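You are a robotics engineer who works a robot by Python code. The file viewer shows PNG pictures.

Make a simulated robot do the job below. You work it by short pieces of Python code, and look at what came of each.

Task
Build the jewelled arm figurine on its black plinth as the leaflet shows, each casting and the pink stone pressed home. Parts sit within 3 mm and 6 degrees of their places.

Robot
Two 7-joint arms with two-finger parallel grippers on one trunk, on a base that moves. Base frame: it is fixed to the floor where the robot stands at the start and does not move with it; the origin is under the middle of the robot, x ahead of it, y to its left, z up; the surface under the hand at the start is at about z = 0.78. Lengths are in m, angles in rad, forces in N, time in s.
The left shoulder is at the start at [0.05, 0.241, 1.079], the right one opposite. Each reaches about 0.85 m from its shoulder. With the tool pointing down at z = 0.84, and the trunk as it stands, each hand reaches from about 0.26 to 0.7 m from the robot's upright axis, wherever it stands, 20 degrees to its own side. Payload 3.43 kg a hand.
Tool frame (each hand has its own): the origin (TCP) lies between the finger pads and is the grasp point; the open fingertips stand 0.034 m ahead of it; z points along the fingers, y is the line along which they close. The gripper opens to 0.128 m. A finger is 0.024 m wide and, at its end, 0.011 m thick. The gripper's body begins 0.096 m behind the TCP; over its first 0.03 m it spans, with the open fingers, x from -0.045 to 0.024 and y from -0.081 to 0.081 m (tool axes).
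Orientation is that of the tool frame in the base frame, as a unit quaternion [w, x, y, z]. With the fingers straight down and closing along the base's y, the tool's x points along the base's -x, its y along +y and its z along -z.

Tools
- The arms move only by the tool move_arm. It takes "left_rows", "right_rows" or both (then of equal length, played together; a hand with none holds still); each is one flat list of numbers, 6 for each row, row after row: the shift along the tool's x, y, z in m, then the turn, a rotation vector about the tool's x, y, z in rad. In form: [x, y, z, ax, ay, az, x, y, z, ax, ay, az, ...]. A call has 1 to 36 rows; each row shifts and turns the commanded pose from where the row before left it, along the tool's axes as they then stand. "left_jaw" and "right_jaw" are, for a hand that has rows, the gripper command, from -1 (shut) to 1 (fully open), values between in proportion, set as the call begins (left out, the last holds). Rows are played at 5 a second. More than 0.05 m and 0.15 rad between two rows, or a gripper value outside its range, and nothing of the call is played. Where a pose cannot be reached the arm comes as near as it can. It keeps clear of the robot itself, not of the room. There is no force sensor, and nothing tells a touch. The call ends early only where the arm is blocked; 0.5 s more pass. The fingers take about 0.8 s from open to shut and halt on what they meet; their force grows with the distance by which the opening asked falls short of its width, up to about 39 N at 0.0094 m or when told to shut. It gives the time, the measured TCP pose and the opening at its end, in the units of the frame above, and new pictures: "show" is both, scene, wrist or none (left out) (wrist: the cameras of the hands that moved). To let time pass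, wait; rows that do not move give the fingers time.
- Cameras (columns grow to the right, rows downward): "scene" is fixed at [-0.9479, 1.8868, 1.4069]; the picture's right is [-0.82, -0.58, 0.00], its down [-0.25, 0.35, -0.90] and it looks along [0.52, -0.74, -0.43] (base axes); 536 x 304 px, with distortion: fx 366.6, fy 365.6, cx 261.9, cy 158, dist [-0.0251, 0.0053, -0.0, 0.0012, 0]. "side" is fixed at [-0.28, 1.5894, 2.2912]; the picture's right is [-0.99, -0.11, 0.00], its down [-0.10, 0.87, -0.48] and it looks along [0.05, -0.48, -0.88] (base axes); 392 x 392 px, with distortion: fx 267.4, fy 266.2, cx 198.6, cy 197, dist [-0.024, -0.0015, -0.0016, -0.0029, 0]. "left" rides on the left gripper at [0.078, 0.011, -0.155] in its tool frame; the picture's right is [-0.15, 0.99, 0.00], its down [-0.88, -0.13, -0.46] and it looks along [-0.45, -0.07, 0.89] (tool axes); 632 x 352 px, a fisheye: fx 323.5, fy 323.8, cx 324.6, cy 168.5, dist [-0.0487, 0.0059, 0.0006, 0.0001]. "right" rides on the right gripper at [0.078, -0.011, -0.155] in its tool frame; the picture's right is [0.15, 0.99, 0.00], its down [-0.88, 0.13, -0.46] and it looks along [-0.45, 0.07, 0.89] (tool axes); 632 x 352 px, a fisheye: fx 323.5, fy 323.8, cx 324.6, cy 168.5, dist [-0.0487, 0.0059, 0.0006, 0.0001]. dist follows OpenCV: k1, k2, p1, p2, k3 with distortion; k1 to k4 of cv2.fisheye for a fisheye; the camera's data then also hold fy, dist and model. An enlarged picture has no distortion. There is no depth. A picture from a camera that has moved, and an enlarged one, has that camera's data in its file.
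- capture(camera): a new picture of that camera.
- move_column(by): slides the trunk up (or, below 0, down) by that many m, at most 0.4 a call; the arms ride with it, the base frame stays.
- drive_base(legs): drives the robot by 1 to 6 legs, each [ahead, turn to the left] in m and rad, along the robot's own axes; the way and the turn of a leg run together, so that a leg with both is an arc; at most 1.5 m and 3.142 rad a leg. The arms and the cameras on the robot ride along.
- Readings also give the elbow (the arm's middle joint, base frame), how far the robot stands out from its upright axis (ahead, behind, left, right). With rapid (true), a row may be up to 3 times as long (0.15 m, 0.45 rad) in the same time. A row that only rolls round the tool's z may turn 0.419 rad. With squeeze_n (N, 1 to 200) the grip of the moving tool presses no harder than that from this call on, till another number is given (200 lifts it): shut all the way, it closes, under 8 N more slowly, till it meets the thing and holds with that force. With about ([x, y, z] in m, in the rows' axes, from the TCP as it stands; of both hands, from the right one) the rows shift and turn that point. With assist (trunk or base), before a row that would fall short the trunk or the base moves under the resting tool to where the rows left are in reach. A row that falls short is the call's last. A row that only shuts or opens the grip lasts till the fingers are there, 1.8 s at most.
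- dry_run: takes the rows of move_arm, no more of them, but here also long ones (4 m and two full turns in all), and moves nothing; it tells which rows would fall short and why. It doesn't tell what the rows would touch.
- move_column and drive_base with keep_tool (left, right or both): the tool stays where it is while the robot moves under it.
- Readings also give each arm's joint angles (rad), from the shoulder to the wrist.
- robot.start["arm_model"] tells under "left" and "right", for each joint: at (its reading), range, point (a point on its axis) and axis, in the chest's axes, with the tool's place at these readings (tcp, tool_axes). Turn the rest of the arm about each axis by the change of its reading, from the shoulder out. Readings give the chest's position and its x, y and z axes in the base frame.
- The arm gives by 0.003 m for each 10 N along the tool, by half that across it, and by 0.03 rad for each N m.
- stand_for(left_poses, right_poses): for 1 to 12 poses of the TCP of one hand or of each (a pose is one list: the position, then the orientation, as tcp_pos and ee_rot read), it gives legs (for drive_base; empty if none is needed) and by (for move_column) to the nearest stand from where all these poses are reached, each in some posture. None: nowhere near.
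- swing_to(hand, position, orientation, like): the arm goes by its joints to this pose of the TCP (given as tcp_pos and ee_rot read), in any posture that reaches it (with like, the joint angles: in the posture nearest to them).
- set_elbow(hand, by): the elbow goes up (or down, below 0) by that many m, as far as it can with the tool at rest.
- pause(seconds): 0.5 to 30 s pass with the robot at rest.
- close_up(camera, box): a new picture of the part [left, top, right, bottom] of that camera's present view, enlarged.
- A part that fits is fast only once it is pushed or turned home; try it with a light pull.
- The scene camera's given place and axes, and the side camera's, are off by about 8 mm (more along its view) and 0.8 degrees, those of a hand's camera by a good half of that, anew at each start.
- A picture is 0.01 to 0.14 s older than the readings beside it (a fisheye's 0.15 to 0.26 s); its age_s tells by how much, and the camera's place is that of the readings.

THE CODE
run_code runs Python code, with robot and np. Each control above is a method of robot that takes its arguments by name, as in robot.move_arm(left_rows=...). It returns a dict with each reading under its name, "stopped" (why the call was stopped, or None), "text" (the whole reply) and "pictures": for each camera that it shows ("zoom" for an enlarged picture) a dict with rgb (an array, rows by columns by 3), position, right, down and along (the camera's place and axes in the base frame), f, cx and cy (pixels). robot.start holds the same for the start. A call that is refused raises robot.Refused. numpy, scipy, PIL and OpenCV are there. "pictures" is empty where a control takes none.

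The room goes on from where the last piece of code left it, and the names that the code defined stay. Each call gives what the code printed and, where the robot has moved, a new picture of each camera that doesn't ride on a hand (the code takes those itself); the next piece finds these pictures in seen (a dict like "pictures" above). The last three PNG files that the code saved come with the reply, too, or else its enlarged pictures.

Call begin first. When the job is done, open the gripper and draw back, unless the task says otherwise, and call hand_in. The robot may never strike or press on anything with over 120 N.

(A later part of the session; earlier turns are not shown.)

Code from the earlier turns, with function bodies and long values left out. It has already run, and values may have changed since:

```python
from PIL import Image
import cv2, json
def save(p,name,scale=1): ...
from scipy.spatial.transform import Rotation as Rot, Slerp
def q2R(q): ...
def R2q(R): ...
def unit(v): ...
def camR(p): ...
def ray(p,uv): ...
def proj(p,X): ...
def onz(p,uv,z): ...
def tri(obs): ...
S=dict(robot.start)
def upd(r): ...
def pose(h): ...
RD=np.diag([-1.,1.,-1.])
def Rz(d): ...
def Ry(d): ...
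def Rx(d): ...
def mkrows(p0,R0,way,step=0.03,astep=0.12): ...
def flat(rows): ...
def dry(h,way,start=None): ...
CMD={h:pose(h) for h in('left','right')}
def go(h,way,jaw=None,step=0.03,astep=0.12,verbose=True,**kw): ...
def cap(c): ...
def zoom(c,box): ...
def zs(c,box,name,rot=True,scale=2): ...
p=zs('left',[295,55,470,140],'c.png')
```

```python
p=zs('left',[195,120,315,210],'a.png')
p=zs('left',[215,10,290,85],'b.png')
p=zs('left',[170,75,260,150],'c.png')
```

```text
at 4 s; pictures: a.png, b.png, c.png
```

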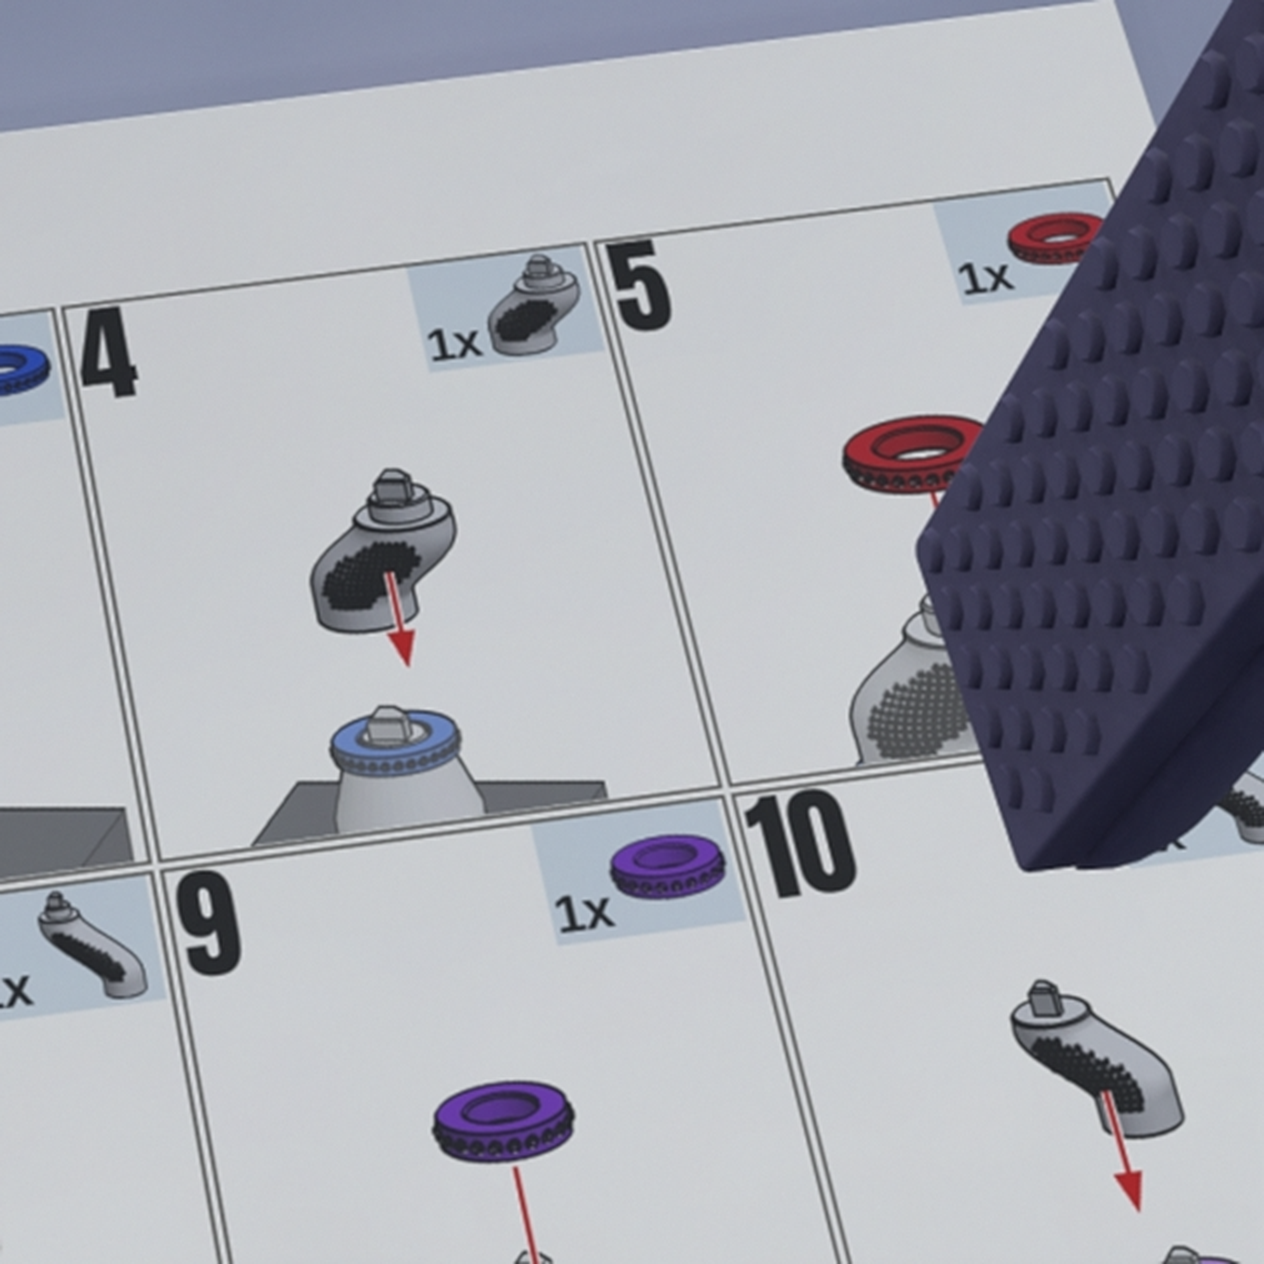

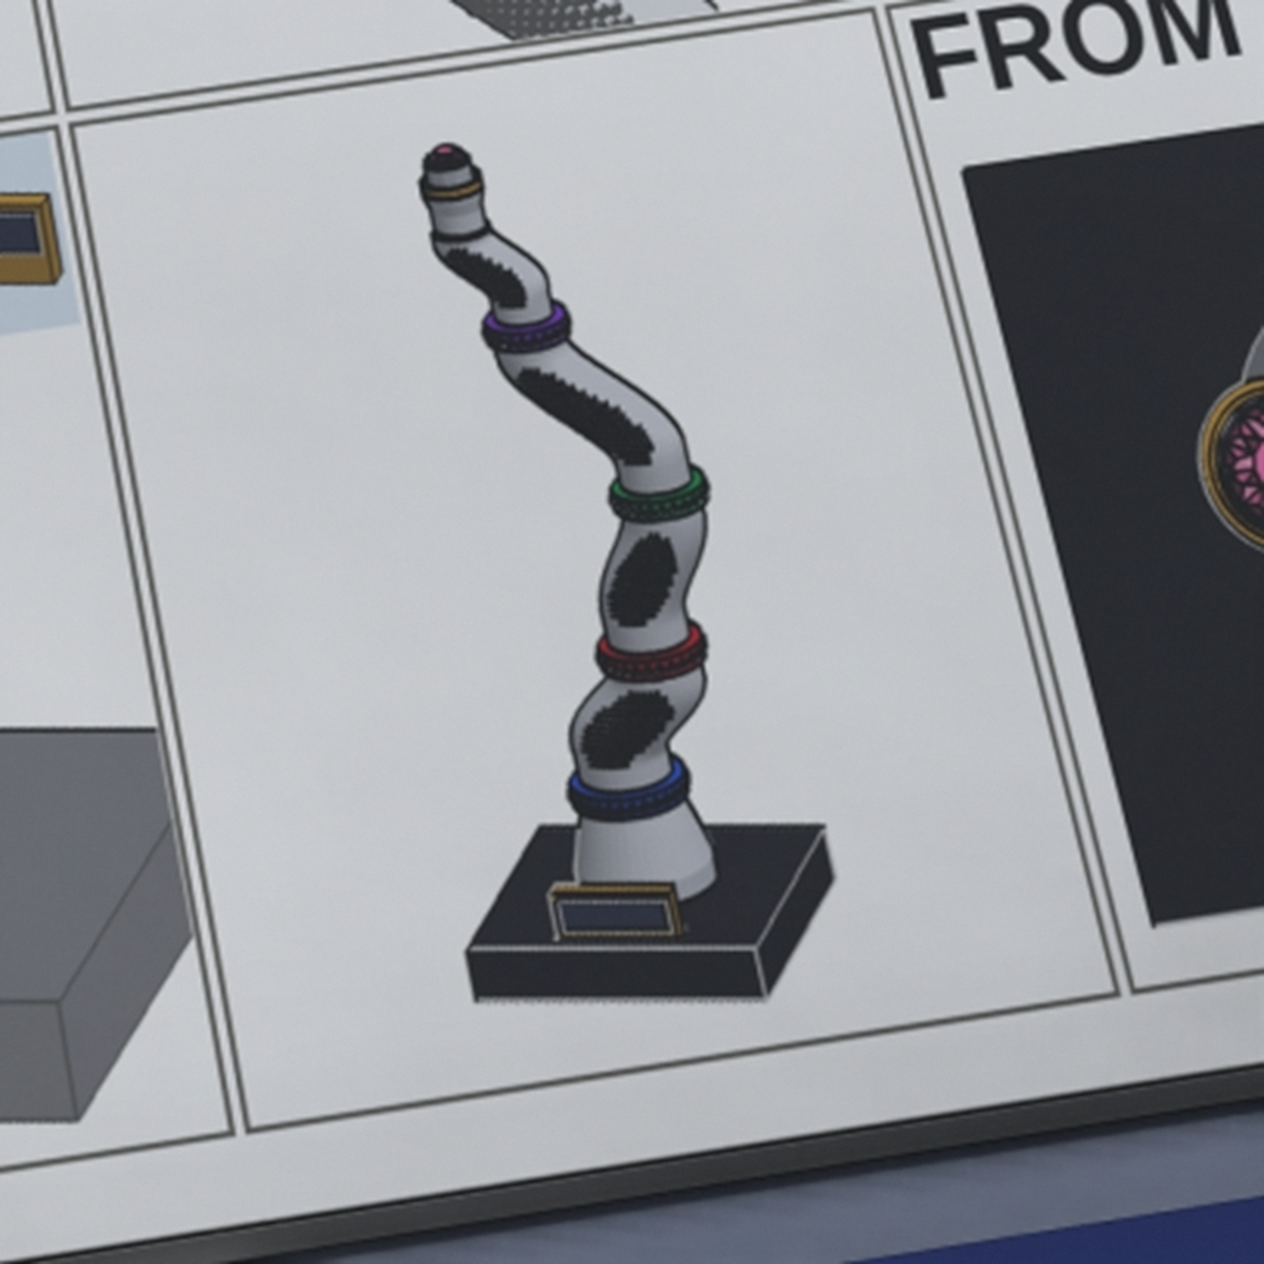

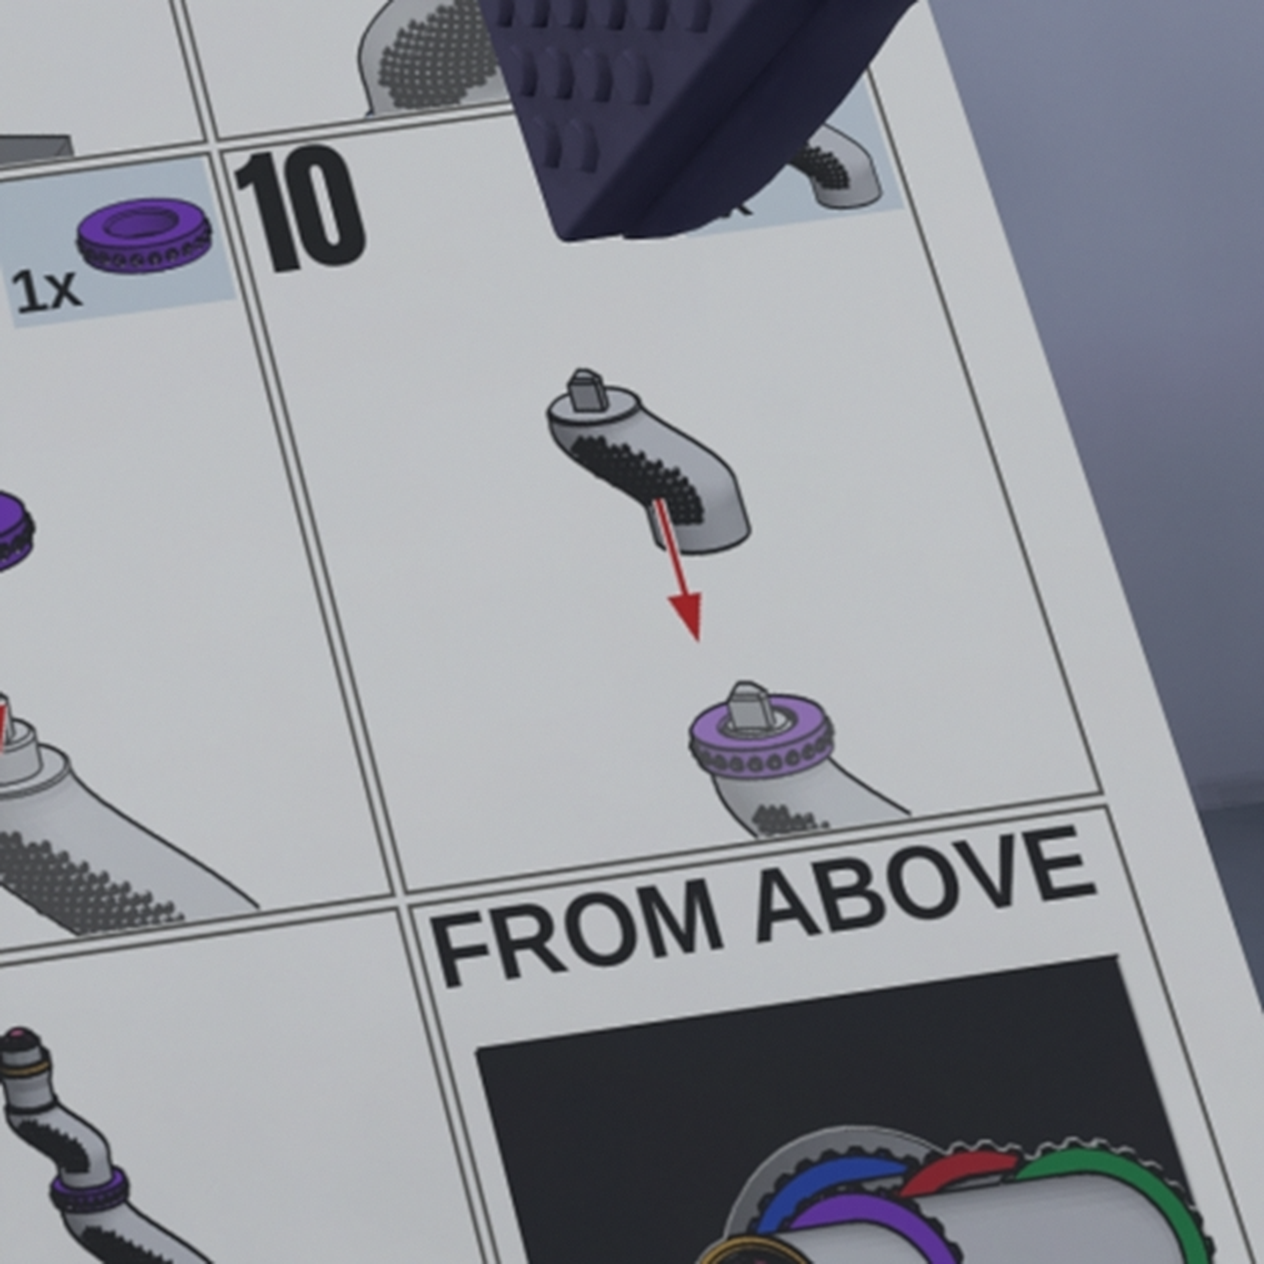

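```python
CAMP={'left':np.array([0.078,0.011,-0.155]),'right':np.array([0.078,-0.011,-0.155])}
def toolcam(h,p):
    t,Rm=pose(h); return Rm.T@(p['position']-t), Rm.T@camR(p)
pl0=robot.start['pictures']['left']; pr0=robot.start['pictures']['right']
for h,pp in(('left',pl0),('right',pr0)):
    Rm=q2R(robot.start[h+'_ee_rot']); print(Rm.T@(pp['position']-np.array(robot.start[h+'_tcp_pos']))); print(Rm.T@camR(pp))
p=cap('left'); print(*toolcam('left',p),sep='\n')
print(dry('left',[([0.66,0.40,0.98],Ry(-20)@RD)]))
go('left',([0.62,0.40,0.98],Ry(-20)@RD))
p=cap('left'); save(p,'l.png',2); print(*toolcam('left',p),sep='\n')
```

```text
[ 0.0775  0.0123 -0.155 ]
[[-0.1467 -0.88   -0.4517]
 [ 0.9892 -0.1317 -0.0647]
 [-0.0025 -0.4563  0.8898]]
[ 0.0773 -0.0104 -0.1533]
[[ 0.1432 -0.8816 -0.4497]
 [ 0.9897  0.1273  0.0656]
 [-0.0005 -0.4544  0.8908]]
[ 0.0792  0.0112 -0.1551]
[[-0.1467 -0.8803 -0.4511]
 [ 0.9892 -0.1314 -0.0653]
 [-0.0018 -0.4558  0.8901]]
every row is in reach
left at [0.6192 0.4011 0.9783] err mm [-0.8  1.1 -1.7] rot err deg [-0.1128 -0.0359 -0.0199] w 0.1277
[ 0.0762  0.0121 -0.1548]
[[-0.1467 -0.8802 -0.4514]
 [ 0.9892 -0.1311 -0.0659]
 [-0.0012 -0.4562  0.8899]]
at 6 s; pictures: scene, side, l.png
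```

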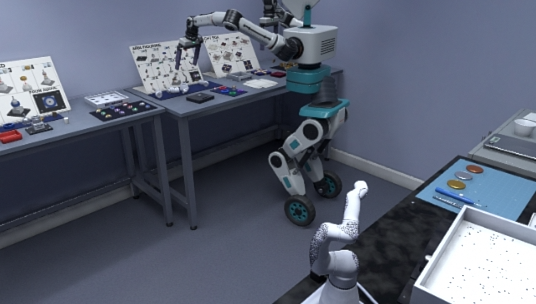

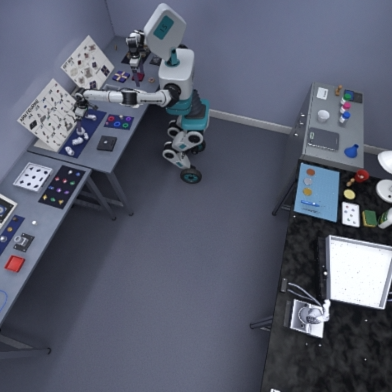

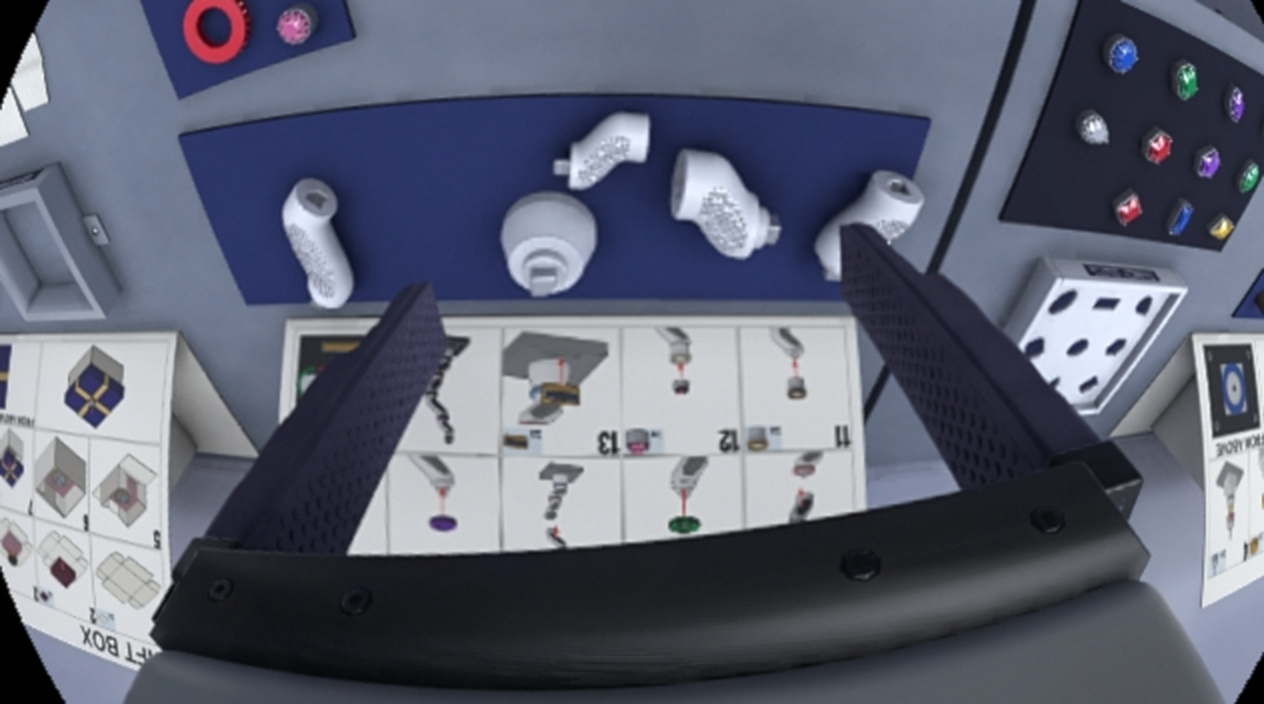

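```python
import pickle
def orth(M):
    u,s,vt=np.linalg.svd(M); return u@vt
RTC={'left':orth(np.array([[-0.1467,-0.8802,-0.4514],[0.9892,-0.1314,-0.0653],[-0.0018,-0.4561,0.8899]])),
     'right':orth(np.array([[0.1467,-0.8802,-0.4514],[0.9892,0.1314,0.0653],[0.0018,-0.4561,0.8899]]))}
def lookpose(h,X,Rt,dist,pix=(324,110)):
    d=RTC[h]@unit([np.tan((pix[0]-324.6)/323.5),np.tan((pix[1]-168.5)/323.8),1])
    return (np.asarray(X,float)-Rt@(CAMP[h]+dist*d),Rt)
LOG=[]
def shot(h,X=None,half=60,tag=''):
    p=cap(h)
    LOG.append((h,p['position'].copy(),camR(p),pose(h),CMD[h]))
    if X is None: return p
    u=proj(p,X)[0]; u=np.clip(u,[half,half],[632-half,352-half])
    z=zoom(h,[u[0]-half,u[1]-half,u[0]+half,u[1]+half]); z['h']=h; z['full']=p; z['tag']=tag
    return z
T0=np.array([0.80,0.31,0.83])
cands=[(0,-35,0,0.36),(0,-60,0,0.36),(25,-45,0,0.36),(-30,-45,0,0.36),(-10,-45,45,0.36),(-10,-45,90,0.36),(-10,-50,135,0.36),(-10,-55,180,0.36),(-10,-45,-45,0.36),(-10,-45,-90,0.36),(-10,-45,0,0.46)]
ways=[]
for yaw,pit,roll,dist in cands:
    w=lookpose('left',T0,Rz(yaw)@Ry(pit)@RD@Rz(roll),dist); ways.append(w)
    print(yaw,pit,roll,w[0],dry('left',[w])[:150])
```

```text
0 -35 0 [0.6709 0.3143 0.9711] every row is in reach
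0 -60 0 [0.6233 0.3143 0.9033] every row is in reach
25 -45 0 [0.6607 0.2498 0.9466] left hand would fall short: row 3 (row 3: joint 1, 2 at its end (1 is at the shoulder); short by 0.008 m and 0.035 rad; another posture of the arm rea
-30 -45 0 [0.6708 0.3895 0.9466] every row is in reach
-10 -45 45 [0.6614 0.3553 0.9538] every row is in reach
-10 -45 90 [0.6752 0.3572 0.9671] every row is in reach
-10 -50 135 [0.6725 0.3472 0.9677] every row is in reach
-10 -55 180 [0.6603 0.3303 0.9591] every row is in reach
-10 -45 -45 [0.6511 0.3215 0.9496] every row is in reach
-10 -45 -90 [0.6606 0.3094 0.9611] every row is in reach
-10 -45 0 [0.5656 0.36   0.9941] every row is in reach
at 6 s; pictures: scene, side
```

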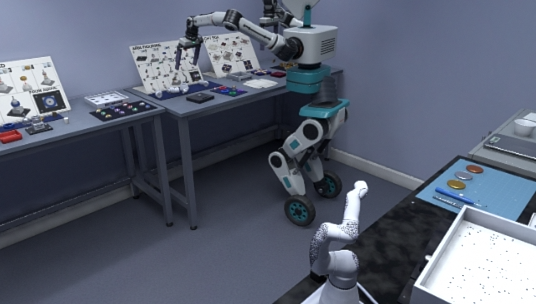

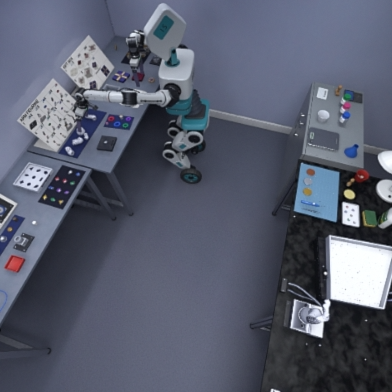

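```python
cands=[(0,-35,0,0.37),(0,-58,0,0.38),(15,-45,0,0.38),(-30,-45,0,0.37),(-10,-45,45,0.37),(-10,-45,90,0.37),(-10,-50,135,0.37),(-10,-55,175,0.37),(-10,-45,70,0.45),(-10,-45,-45,0.37),(-10,-45,-90,0.37),(-10,-45,0,0.46)]
CAL=[]
for yaw,pit,roll,dist in cands:
    w=lookpose('left',T0,Rz(yaw)@Ry(pit)@RD@Rz(roll),dist)
    t=dry('left',[w])
    if 'every row' not in t: print('skip',yaw,pit,roll,t[:100]); continue
    go('left',w,verbose=False); 
    z=shot('left',T0,100); CAL.append(z)
    Rt=camR(z)@RTC['left'].T; pt=z['position']-Rt@CAMP['left']
    print(yaw,pit,roll,'cam-derived err',(pt-w[0])*1000,np.degrees(Rot.from_matrix(Rt@w[1].T).as_rotvec()),'read err',(pose('left')[0]-w[0])*1000, S['chest position'])
def mosaic(ims,n,name,sz=420):
    m=Image.new('RGB',(sz*n,sz*((len(ims)+n-1)//n)))
    for i,a in enumerate(ims): m.paste(Image.fromarray(a).resize((sz,sz),Image.LANCZOS),((i%n)*sz,(i//n)*sz))
    m.save(name)
mosaic([z['rgb'] for z in CAL],4,'a.png',320)
```

```text
0 -35 0 cam-derived err [0.8419 2.7675 0.4436] [0.1797 0.2501 0.268 ] read err [ 0.055   2.3946 -0.3274] [0.0011, 0.0004, 1.0796]
0 -58 0 cam-derived err [0.2166 3.3261 1.5064] [-0.1713 -0.1386  0.1668] read err [-0.9341  2.0702  1.9458] [0.0011, 0.0002, 1.0798]
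15 -45 0 cam-derived err [ 0.5061  1.762  -0.8126] [-0.022   0.1754  0.0414] read err [ 0.2077  1.2493 -0.3574] [0.0013, -0.001, 1.079]
-30 -45 0 cam-derived err [0.6188 0.804  0.2545] [-0.3448  0.2711 -0.3184] read err [-1.0924  1.3963  0.6928] [0.0002, -0.0003, 1.0783]
-10 -45 45 cam-derived err [ 0.2009 -0.6065  0.1647] [ 0.193   0.0212 -0.0989] read err [ 0.7796 -0.2134 -0.8933] [0.0005, 0.0006, 1.0778]
-10 -45 90 cam-derived err [-0.1414  1.3674 -0.6477] [-0.1142  0.0313 -0.1014] read err [-2.2418  1.451  -1.7095] [0.0004, 0.0007, 1.0778]
-10 -50 135 cam-derived err [ 0.6375 -0.0953  1.074 ] [ 0.3173 -0.1305  0.2349] read err [-0.8129  1.0522 -1.4117] [0.0005, 0.0004, 1.0779]
-10 -55 175 cam-derived err [-0.0131  0.5454 -0.5916] [ 0.1033 -0.1204  0.1393] read err [-1.2879  1.1873 -1.5046] [0.0005, 0.0005, 1.0778]
-10 -45 70 cam-derived err [-0.4792  1.0408 -0.0157] [-0.1084  0.1899 -0.1616] read err [-0.9146  0.5505 -0.6026] [-0.0007, 0.0007, 1.0764]
-10 -45 -45 cam-derived err [1.0008 2.4167 0.4506] [-0.1195  0.2575  0.0112] read err [ 0.8118  1.725  -0.188 ] [0.0004, -0.0005, 1.0793]
-10 -45 -90 cam-derived err [0.9053 2.7833 0.0006] [-0.0999 -0.1667 -0.3508] read err [ 0.2258  2.0211 -0.8552] [0.0004, -0.0005, 1.0793]
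-10 -45 0 cam-derived err [-0.2016  1.9738  2.2617] [ 0.0148 -0.1706 -0.2151] read err [-0.9566  2.8042 -0.1583] [0.001, -0.0011, 1.079]
at 30 s; pictures: scene, side, a.png
```

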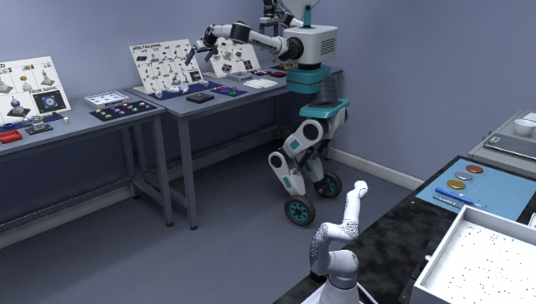

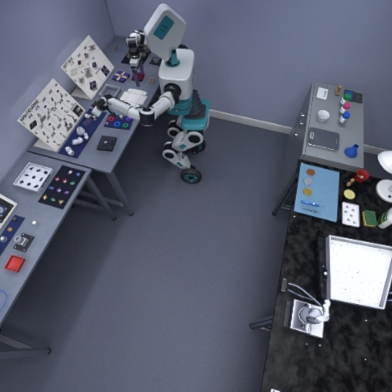

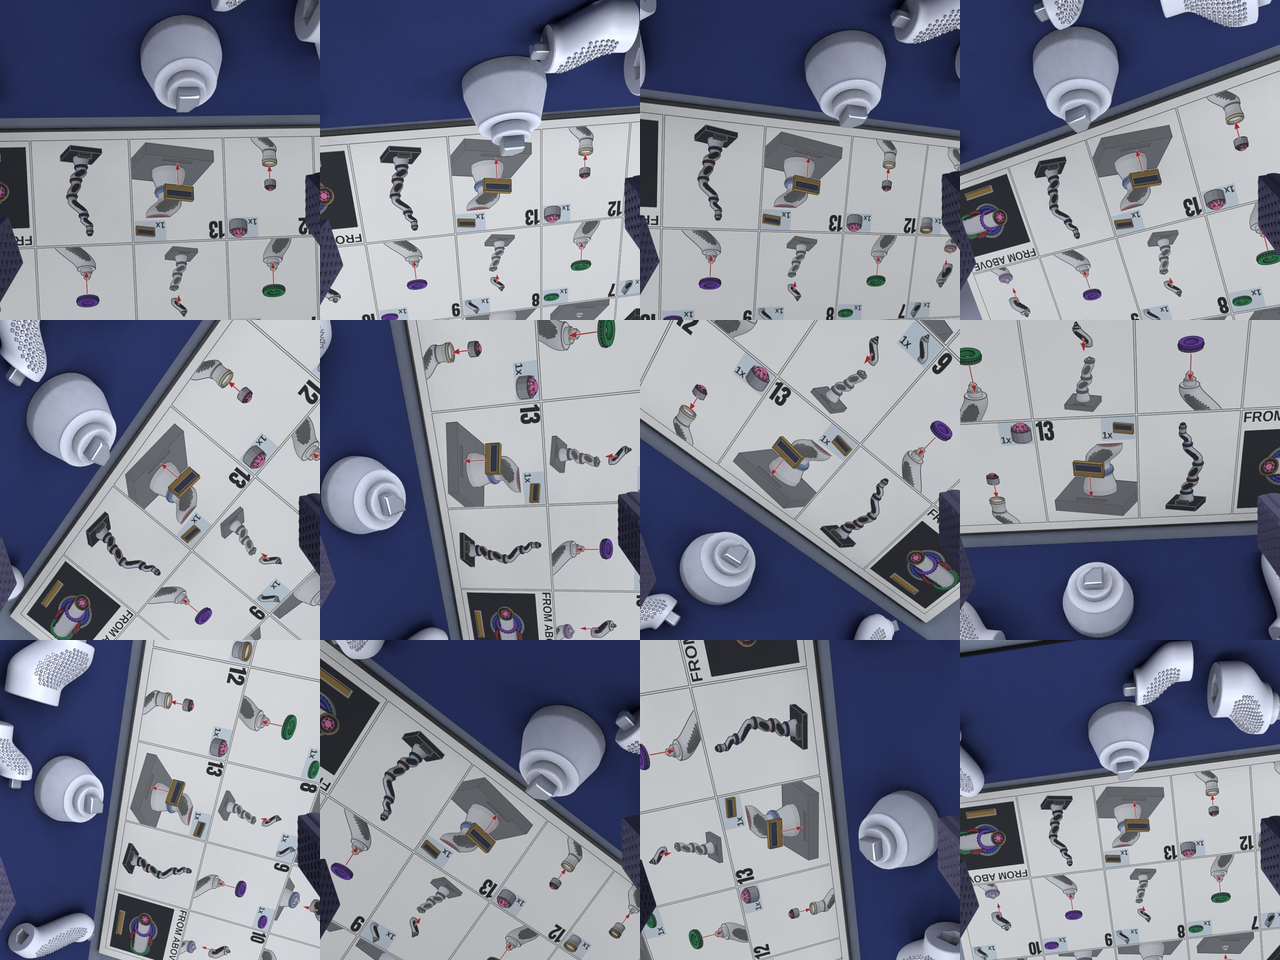

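```python
from scipy.optimize import least_squares
sift=cv2.SIFT_create(4000)
def gray(z): return cv2.cvtColor(z['rgb'],cv2.COLOR_RGB2GRAY)
def norm_img(g):
    g=g.astype(np.float32); m=cv2.GaussianBlur(g,(0,0),8); d=g-m; s=np.sqrt(cv2.GaussianBlur(d*d,(0,0),12))+6
    return np.clip(128+45*d/s,0,255).astype(np.uint8)
def planar_match(ref,z,pts):
    g0,g1=gray(ref),gray(z)
    k0,d0=sift.detectAndCompute(g0,None); k1,d1=sift.detectAndCompute(g1,None)
    m=[a for a,b in cv2.BFMatcher().knnMatch(d0,d1,k=2) if a.distance<0.75*b.distance]
    H,inl=cv2.findHomography(np.float32([k0[a.queryIdx].pt for a in m]),np.float32([k1[a.trainIdx].pt for a in m]),cv2.RANSAC,1.5)
    for it in range(2):
        w=cv2.warpPerspective(g1,H,g0.shape[::-1],flags=cv2.INTER_CUBIC|cv2.WARP_INVERSE_MAP,borderMode=cv2.BORDER_REPLICATE)
        q,st,er=cv2.calcOpticalFlowPyrLK(norm_img(g0),norm_img(w),pts.astype(np.float32),None,winSize=(17,17),maxLevel=1)
        u=cv2.perspectiveTransform(q.reshape(-1,1,2),H).reshape(-1,2)
        ok=(st.ravel()==1)&(er.ravel()<14)&(u.min(1)>12)&(u.max(1)<g1.shape[0]-12)&(np.linalg.norm(q-pts,axis=1)<2)
        H,inl=cv2.findHomography(pts[ok],u[ok],cv2.RANSAC,0.6)
    idx=np.where(ok)[0][inl.ravel()==1]
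    return idx,u[idx]
ref=CAL[7]
mask=np.zeros((632,632),np.uint8); mask[10:400,50:622]=255
pts=cv2.goodFeaturesToTrack(gray(ref),300,0.03,9,mask=mask).reshape(-1,2)
MT=[planar_match(ref,z,pts) for z in CAL]
print([len(m[0]) for m in MT])
def pin(z,pos,Rc,X):
    c=(X-pos)@Rc; return np.c_[z['f']*c[:,0]/c[:,2]+z['cx'],z['f']*c[:,1]/c[:,2]+z['cy']]
def corr(z,e):
    Rc=camR(z); return z['position']+Rc@e[:3], Rc@Rot.from_rotvec(e[3:6]).as_matrix()
def calres(x,views,MTs,sp=0.0007,sr=0.001):
    e=x[:6]; n=unit([x[6],x[7],1.0]); d0=x[8]; dv=x[9:].reshape(-1,6)
    def cam(i):
        pos,Rc=corr(views[i],e); 
        Rt=camR(views[i])@RTC[views[i]['h']].T; lever=Rt@CAMP[views[i]['h']]
        dR=Rot.from_rotvec(dv[i,3:]).as_matrix()
        return pos+dv[i,:3]+dR@lever-lever, dR@Rc
    pos,Rc=cam(7); z=views[7]
    d=np.c_[(pts[:,0]-z['cx'])/z['f'],(pts[:,1]-z['cy'])/z['f'],np.ones(len(pts))]@Rc.T
    t=(d0+n@(T0-pos))/(d@n); X=pos+d*t[:,None]
    r=[((pin(views[i],*cam(i),X[MTs[i][0]])-MTs[i][1])/0.3).ravel() for i in range(len(views))]
    return np.concatenate(r+[(dv[:,:3]/sp).ravel(),(dv[:,3:]/sr).ravel()])
x0=np.r_[np.zeros(6),-2,0.3,0,np.zeros(6*len(CAL))]
sol=least_squares(calres,x0,args=(CAL,MT),x_scale=0.001)
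print(sol.x[:3]*1000,np.degrees(sol.x[3:6]),sol.x[6:9],np.sqrt(np.mean(sol.fun**2))*0.3)
dv=sol.x[9:].reshape(-1,6); print(np.c_[dv[:,:3]*1000,np.degrees(dv[:,3:])])
cov=np.linalg.inv(sol.jac.T@sol.jac); print(np.sqrt(np.diag(cov))[:9]*1000)
```

```text
[176, 179, 174, 188, 188, 188, 179, 189, 187, 175, 176, 185]
[ 2.0162  0.9357 -4.3403] [-0.3192  0.5962 -0.2872] [-1.7072  0.3193 -0.0174] 0.18659045143959643
[[-0.9006 -0.9163 -0.2433 -0.0676  0.0432 -0.0422]
 [-0.4359 -1.0944 -1.2433  0.0008  0.517  -0.0402]
 [ 1.3661  1.4915  2.3252 -0.0067 -0.3419 -0.1114]
 [ 0.1512  0.2333  0.7242 -0.1131 -0.1322  0.4102]
 [ 1.0398  1.201   0.6727 -0.1553  0.0494  0.1733]
 [ 0.0493 -1.1107 -0.3124 -0.304   0.1529  0.4001]
 [-1.1808  0.8121 -1.0527 -0.4763  0.1714  0.1771]
 [ 0.4155  0.4201  1.0597 -0.1401  0.0338  0.0872]
 [ 0.7594 -0.3308  0.2361  1.1952 -0.4489 -0.8499]
 [ 0.2658 -0.0537 -0.5913  0.4927 -0.228  -0.4548]
 [-0.425  -0.4165 -0.5166  0.201  -0.0287 -0.0587]
 [-1.1048 -0.2357 -1.0584 -0.6176  0.2254  0.3012]]
[0.3377 0.7545 2.6868 0.3873 1.0594 2.1149 1.748  1.3445 1.2902]
at 30 s; pictures: none, as the robot has not moved
```

```python
def quickH(a,b):
    g0,g1=norm_img(gray(a)),norm_img(gray(b))
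    p0=cv2.goodFeaturesToTrack(gray(a),200,0.03,9)
    q,st,er=cv2.calcOpticalFlowPyrLK(g0,g1,p0,None,winSize=(21,21),maxLevel=3)
    A,inl=cv2.estimateAffinePartial2D(p0[st==1],q[st==1])
    return np.degrees(np.arctan2(A[1,0],A[0,0])), A@[316,316,1]-316
box=[224,20,424,220]
go('left',lookpose('left',T0,Rz(-10)@Ry(-45)@RD@Rz(60),0.40),verbose=False)
go('left',lookpose('left',T0,Rz(-10)@Ry(-45)@RD@Rz(0),0.40),verbose=False)
c=robot.capture(camera='left'); print(c['text'],c.keys())
a=zoom('left',box); 
r=upd(robot.pause(seconds=1.0)); b=zoom('left',box)
r=upd(robot.pause(seconds=1.0)); c=zoom('left',box)
for z in(a,b,c): print(z['position'],z['right'],z['along'],z.get('age_s'))
print(quickH(a,b),quickH(b,c))
go('left',lookpose('left',T0,Rz(-10)@Ry(-45)@RD@Rz(-60),0.40),verbose=False)
go('left',lookpose('left',T0,Rz(-10)@Ry(-45)@RD@Rz(0),0.40),verbose=False)
a2=zoom('left',box); r=upd(robot.pause(seconds=1.0)); b2=zoom('left',box)
for z in(a2,b2): print(z['position'],z['right'],z['along'],z.get('age_s'))
print(quickH(a2,b2),quickH(b,b2))
print(np.degrees(Rot.from_matrix(camR(b).T@camR(b2)).as_rotvec()))
```

```text
taken dict_keys(['stopped', 'text', 'taken', 'pictures'])
[0.4564 0.3908 1.0212] [0.275  0.9557 0.1048] [ 0.9204 -0.2302 -0.3159] 0.176
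[0.4567 0.3912 1.0208] [0.2768 0.9551 0.1063] [ 0.9205 -0.2317 -0.3146] 0.171
[0.4567 0.3912 1.0209] [0.2768 0.955  0.1064] [ 0.9205 -0.2318 -0.3145] 0.167
(np.float64(0.12722657138201107), array([-0.6322,  0.7288])) (np.float64(-0.005224400123955275), array([ 0.0081, -0.2608]))
[0.456  0.3898 1.0195] [0.2812 0.9537 0.1066] [ 0.92   -0.2364 -0.3126] 0.198
[0.4566 0.3909 1.019 ] [0.2783 0.9548 0.1047] [ 0.9209 -0.2344 -0.3113] 0.193
(np.float64(-0.9754266492344753), array([0.2532, 0.0303])) (np.float64(0.09041163386399287), array([ 4.2756, -0.774 ]))
[-0.2156 -0.1166 -0.0579]
at 42 s; pictures: scene, side, 097_zoom.png, 100_zoom.png, 102_zoom.png
```

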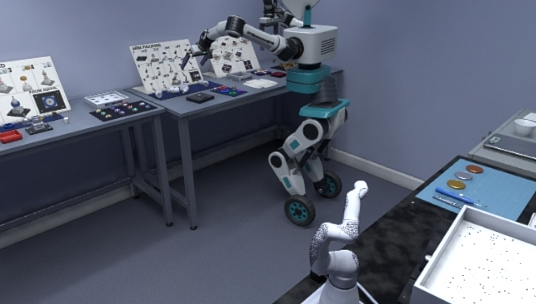

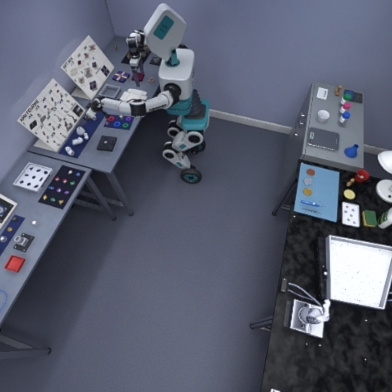

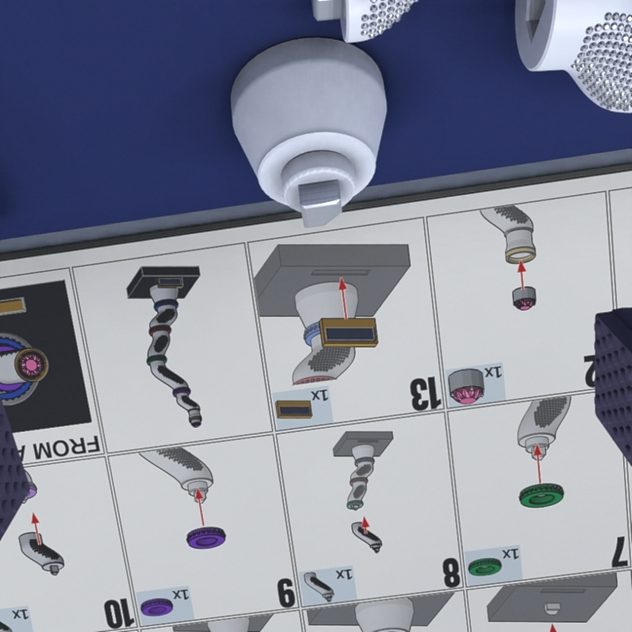

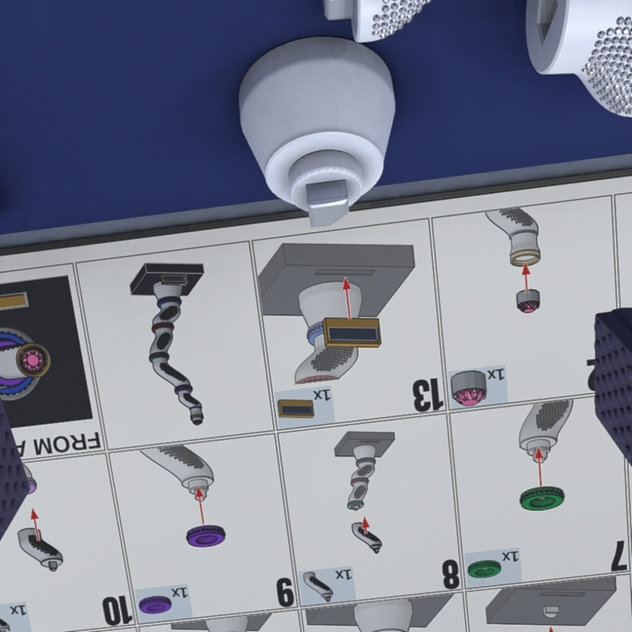

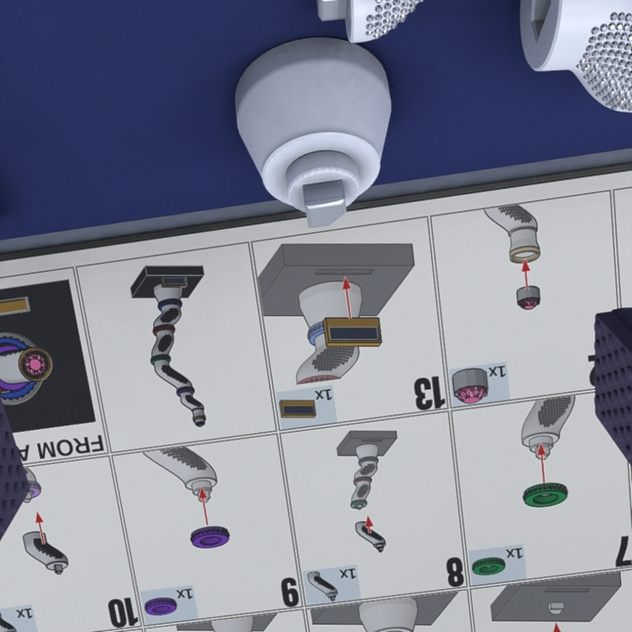

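```python
def settle(t=0.8): return upd(robot.pause(seconds=t))
def shot(h,X=None,half=60,tag='',wait=True):
    if wait: settle()
    p=cap(h); p['h']=h
    if wait: LOG.append((h,p['position'].copy(),camR(p),pose(h),CMD[h]))
    if X is None: return p
    u=proj(p,X)[0]; u=np.clip(u,[half,half],[632-half,352-half])
    z=zoom(h,[u[0]-half,u[1]-half,u[0]+half,u[1]+half]); z['h']=h; z['full']=p; z['tag']=tag
    return z
LOG=[]
cands=[(0,-25,0,0.37),(0,-60,0,0.38),(15,-45,0,0.38),(-35,-45,0,0.37),(-10,-45,45,0.37),(-10,-45,90,0.37),(-10,-50,135,0.37),(-10,-55,175,0.37),(-10,-70,175,0.45),(-10,-45,70,0.45),(-10,-45,-45,0.37),(-10,-45,-90,0.37),(-35,-55,-60,0.40),(-10,-45,0,0.46)]
CAL=[]
for yaw,pit,roll,dist in cands:
    w=lookpose('left',T0,Rz(yaw)@Ry(pit)@RD@Rz(roll),dist)
    t=dry('left',[w])
    if 'every row' not in t: print('skip',yaw,pit,roll,t[:100]); w=lookpose('left',T0,Rz(yaw)@Ry(-38)@RD@Rz(roll),dist)
    go('left',w,verbose=False); 
    z=shot('left',T0,100); CAL.append(z)
    Rt=camR(z)@RTC['left'].T; pt=z['position']-Rt@CAMP['left']
    print(yaw,pit,roll,'cam-derived err',(pt-w[0])*1000,np.degrees(Rot.from_matrix(Rt@w[1].T).as_rotvec()),'read err',(pose('left')[0]-w[0])*1000)
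ref=CAL[7]
pts=cv2.goodFeaturesToTrack(gray(ref),300,0.03,9,mask=mask).reshape(-1,2)
MT=[planar_match(ref,z,pts) for z in CAL]
print([len(m[0]) for m in MT])
x0=np.r_[np.zeros(6),-1.7,0.3,-0.017,np.zeros(6*len(CAL))]
sol=least_squares(calres,x0,args=(CAL,MT),x_scale=0.001)
print(sol.x[:3]*1000,np.degrees(sol.x[3:6]),sol.x[6:9],np.sqrt(np.mean(sol.fun**2))*0.3)
dv=sol.x[9:].reshape(-1,6); print(np.c_[dv[:,:3]*1000,np.degrees(dv[:,3:])])
cov=np.linalg.inv(sol.jac.T@sol.jac); print(np.sqrt(np.diag(cov))[:9]*1000)
Image.new('RGB',(8,8)).save('n.png')
```

```text
0 -25 0 cam-derived err [ 0.6381  2.663  -1.2571] [-0.1464 -0.377  -0.2762] read err [-1.9088  2.8946 -2.2712]
0 -60 0 cam-derived err [0.5649 2.5328 0.1034] [-0.0247  0.2956 -0.1101] read err [ 0.8061  2.2702 -1.8577]
15 -45 0 cam-derived err [ 0.6355  0.4898 -2.1819] [ 0.0269  0.1034 -0.2483] read err [-1.2923  0.8493 -2.5574]
-35 -45 0 cam-derived err [0.2426 2.6171 2.5475] [ 0.0198 -0.1062 -0.3579] read err [-0.2598  1.011  -0.1072]
-10 -45 45 cam-derived err [0.302  0.5945 0.7427] [ 0.2059  0.1103 -0.2831] read err [-0.0204  0.6866  0.1067]
-10 -45 90 cam-derived err [-0.6931  1.1462 -0.0237] [-0.0279  0.2524 -0.1002] read err [ 0.2582  2.051  -0.0095]
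-10 -50 135 cam-derived err [-1.7164  1.1457 -0.4674] [-0.0181  0.1115 -0.1749] read err [-0.3129  1.5522  0.5883]
-10 -55 175 cam-derived err [-1.8414  1.2123 -0.4381] [-0.1379 -0.268   0.0069] read err [-1.2879  1.5873 -0.6046]
-10 -70 175 cam-derived err [-1.9308  0.7298 -1.9014] [ 0.0836  0.2136 -0.0807] read err [-1.8001  2.1333 -0.9084]
-10 -45 70 cam-derived err [0.6352 2.007  0.5113] [ 0.2159 -0.0147 -0.5363] read err [ 0.2854  1.3505 -0.2026]
-10 -45 -45 cam-derived err [-0.3473  2.8443  0.0105] [-0.0449 -0.0054 -0.4391] read err [-0.7882  1.525   0.112 ]
-10 -45 -90 cam-derived err [-1.2872  2.0198  0.2224] [ 0.1505  0.0651 -0.2665] read err [-0.8742  2.9211  0.2448]
-35 -55 -60 cam-derived err [-0.3046  3.1506  0.2416] [-0.032  -0.0836 -0.2667] read err [-0.2945  3.7961  0.3371]
-10 -45 0 cam-derived err [-0.1642  2.8946  0.1675] [ 0.0603 -0.0052 -0.0802] read err [-0.1566  2.1042 -0.6583]
[168, 175, 171, 187, 188, 188, 179, 186, 188, 187, 174, 174, 187, 185]
[ 2.079  -2.5527  5.7471] [-0.3236  0.5021 -0.1019] [-1.7037  0.3201 -0.0211] 0.04910507167508888
[[-1.0937 -0.0105  0.2387 -0.0357  0.0271  0.009 ]
 [ 0.2288 -0.5766 -1.0838 -0.0428  0.0147 -0.0574]
 [-1.1623  0.2149  1.2158  0.0566 -0.0123  0.0612]
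 [ 0.3413 -0.9345 -1.38    0.0121  0.0015 -0.0082]
 [-0.0171 -0.0092 -0.0096  0.0194  0.0042 -0.0386]
 [ 0.7661  0.047   0.5717 -0.0266 -0.0286  0.0156]
 [ 0.2516  0.4834  0.0267  0.0274 -0.0393  0.0344]
 [ 0.0723 -0.4583  0.2444  0.0665  0.0163 -0.0574]
 [-0.2234  0.7225  0.2504 -0.0288  0.0022  0.0344]
 [-0.5455 -0.8739  0.112  -0.0575  0.0092  0.0323]
 [ 0.2241  0.0164 -0.1072  0.0241  0.0077 -0.0115]
 [-0.054   0.5588 -0.3093  0.0126  0.027  -0.0223]
 [ 0.6144  1.0723  0.172  -0.0018 -0.0225  0.0344]
 [ 0.5974 -0.2523  0.0583 -0.0158 -0.002  -0.0038]]
[0.2563 0.5589 2.2764 0.357  0.6934 1.4648 1.5943 1.0439 0.8929]
at 81 s; pictures: scene, side, n.png
```

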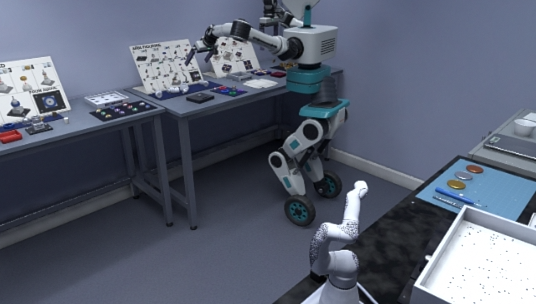

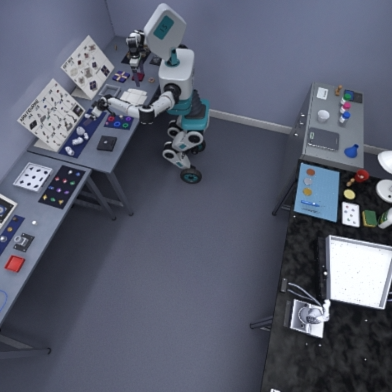

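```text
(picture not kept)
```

```python
ECAL={'left':sol.x[:6].copy(),'right':np.zeros(6)}
CAL_L,MT_L,pts_L,T0_L=CAL,MT,pts,T0
go('left',([0.45,0.45,1.05],Ry(-30)@RD))
w=([0.52,-0.48,1.05],Rz(-35)@Ry(-35)@RD)
print(dry('right',[([0.40,-0.2,1.08],Rz(-10)@Ry(-20)@RD),w]))
```

```text
left at [0.4494 0.4529 1.0502] err mm [-0.6  2.9  0.2] rot err deg [-0.2135 -0.2689 -0.5319] w 0.1277
every row is in reach
at 83 s; pictures: scene, side
```

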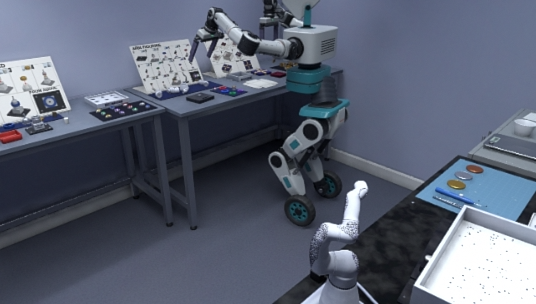

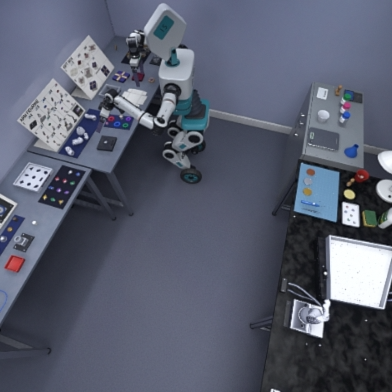

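```python
go('right',[([0.40,-0.2,1.08],Rz(-10)@Ry(-20)@RD),w])
PL=np.array([0.78,-0.74,0.79])
z=shot('right',PL,50); save(z['full'],'a.png',2); Image.fromarray(z['rgb']).rotate(180).save('b.png'); zp1=z
```

```text
right at [ 0.5184 -0.48    1.0516] err mm [-1.6  0.   1.6] rot err deg [0.2515 0.2557 0.0098] w 0.1281
at 88 s; pictures: scene, side, a.png, b.png
```

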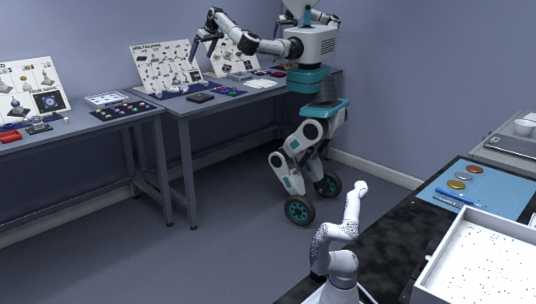

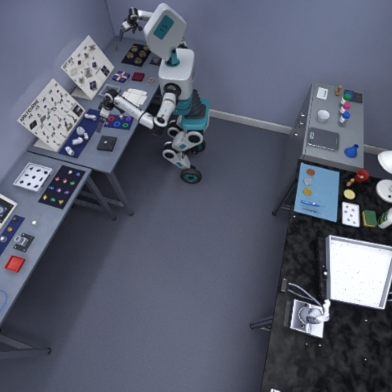

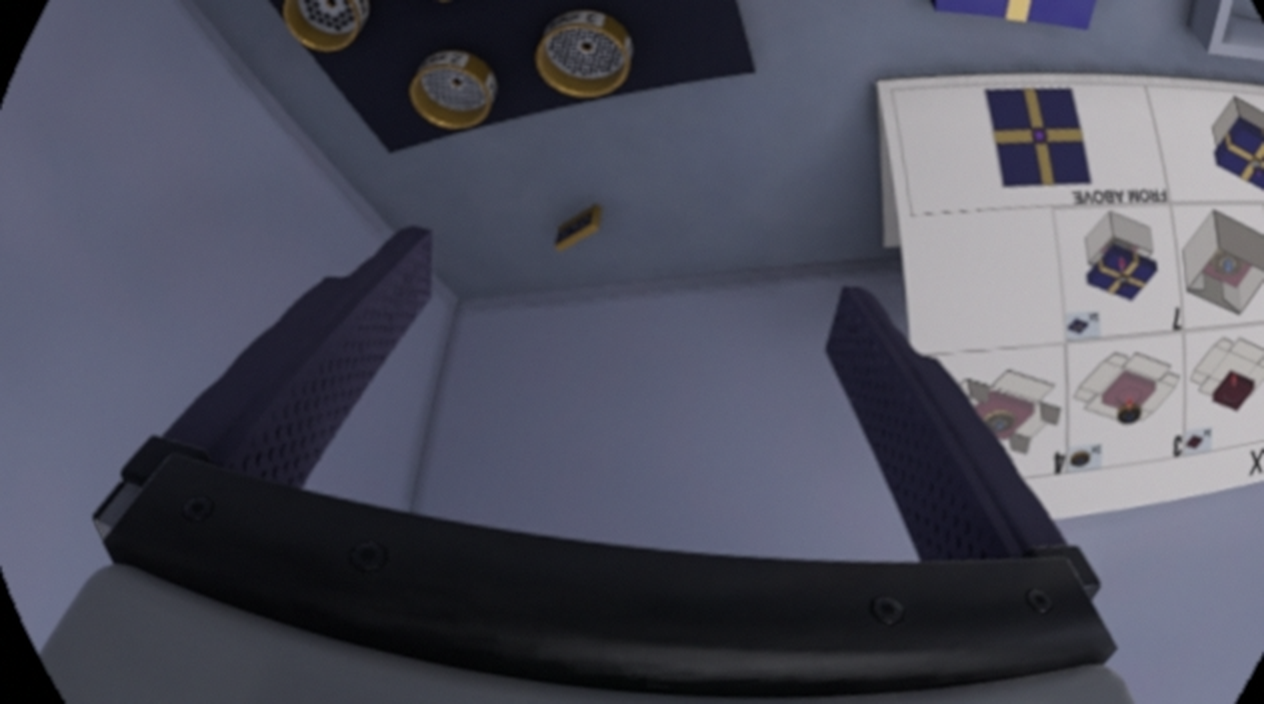

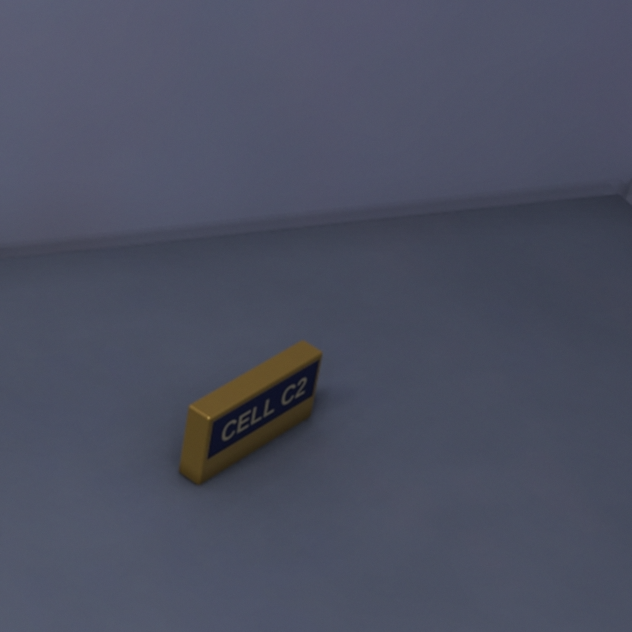

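```python
f=zp1['full']
print(onz(f,np.array([[578,228],[880,85],[1150,85],[1264,90],[460,300],[200,10],[700,280]])/2,0.78))
print(onz(zp1,631-np.array([[180,471],[199,484],[312,415]]),0.78))
print(robot.stand_for(right_poses=[[0.78,-0.73,0.82]+R2q(Rz(-20)@Ry(-20)@RD)])['text'])
```

```text
[[ 0.7498 -0.703   0.78  ]
 [ 0.685  -0.4141  0.78  ]
 [ 0.7305 -0.1945  0.78  ]
 [ 0.7501 -0.0646  0.78  ]
 [ 0.8049 -0.9028  0.78  ]
 [ 0.3747 -0.8209  0.78  ]
 [ 0.8668 -0.6351  0.78  ]]
[[ 0.7345 -0.6679  0.78  ]
 [ 0.7275 -0.67    0.78  ]
 [ 0.7412 -0.7189  0.78  ]]
legs: [[0.0, -1.571], [0.375, 0.0], [0.0, 2.618]]
by: 0.0
at 88 s; pictures: scene, side
```

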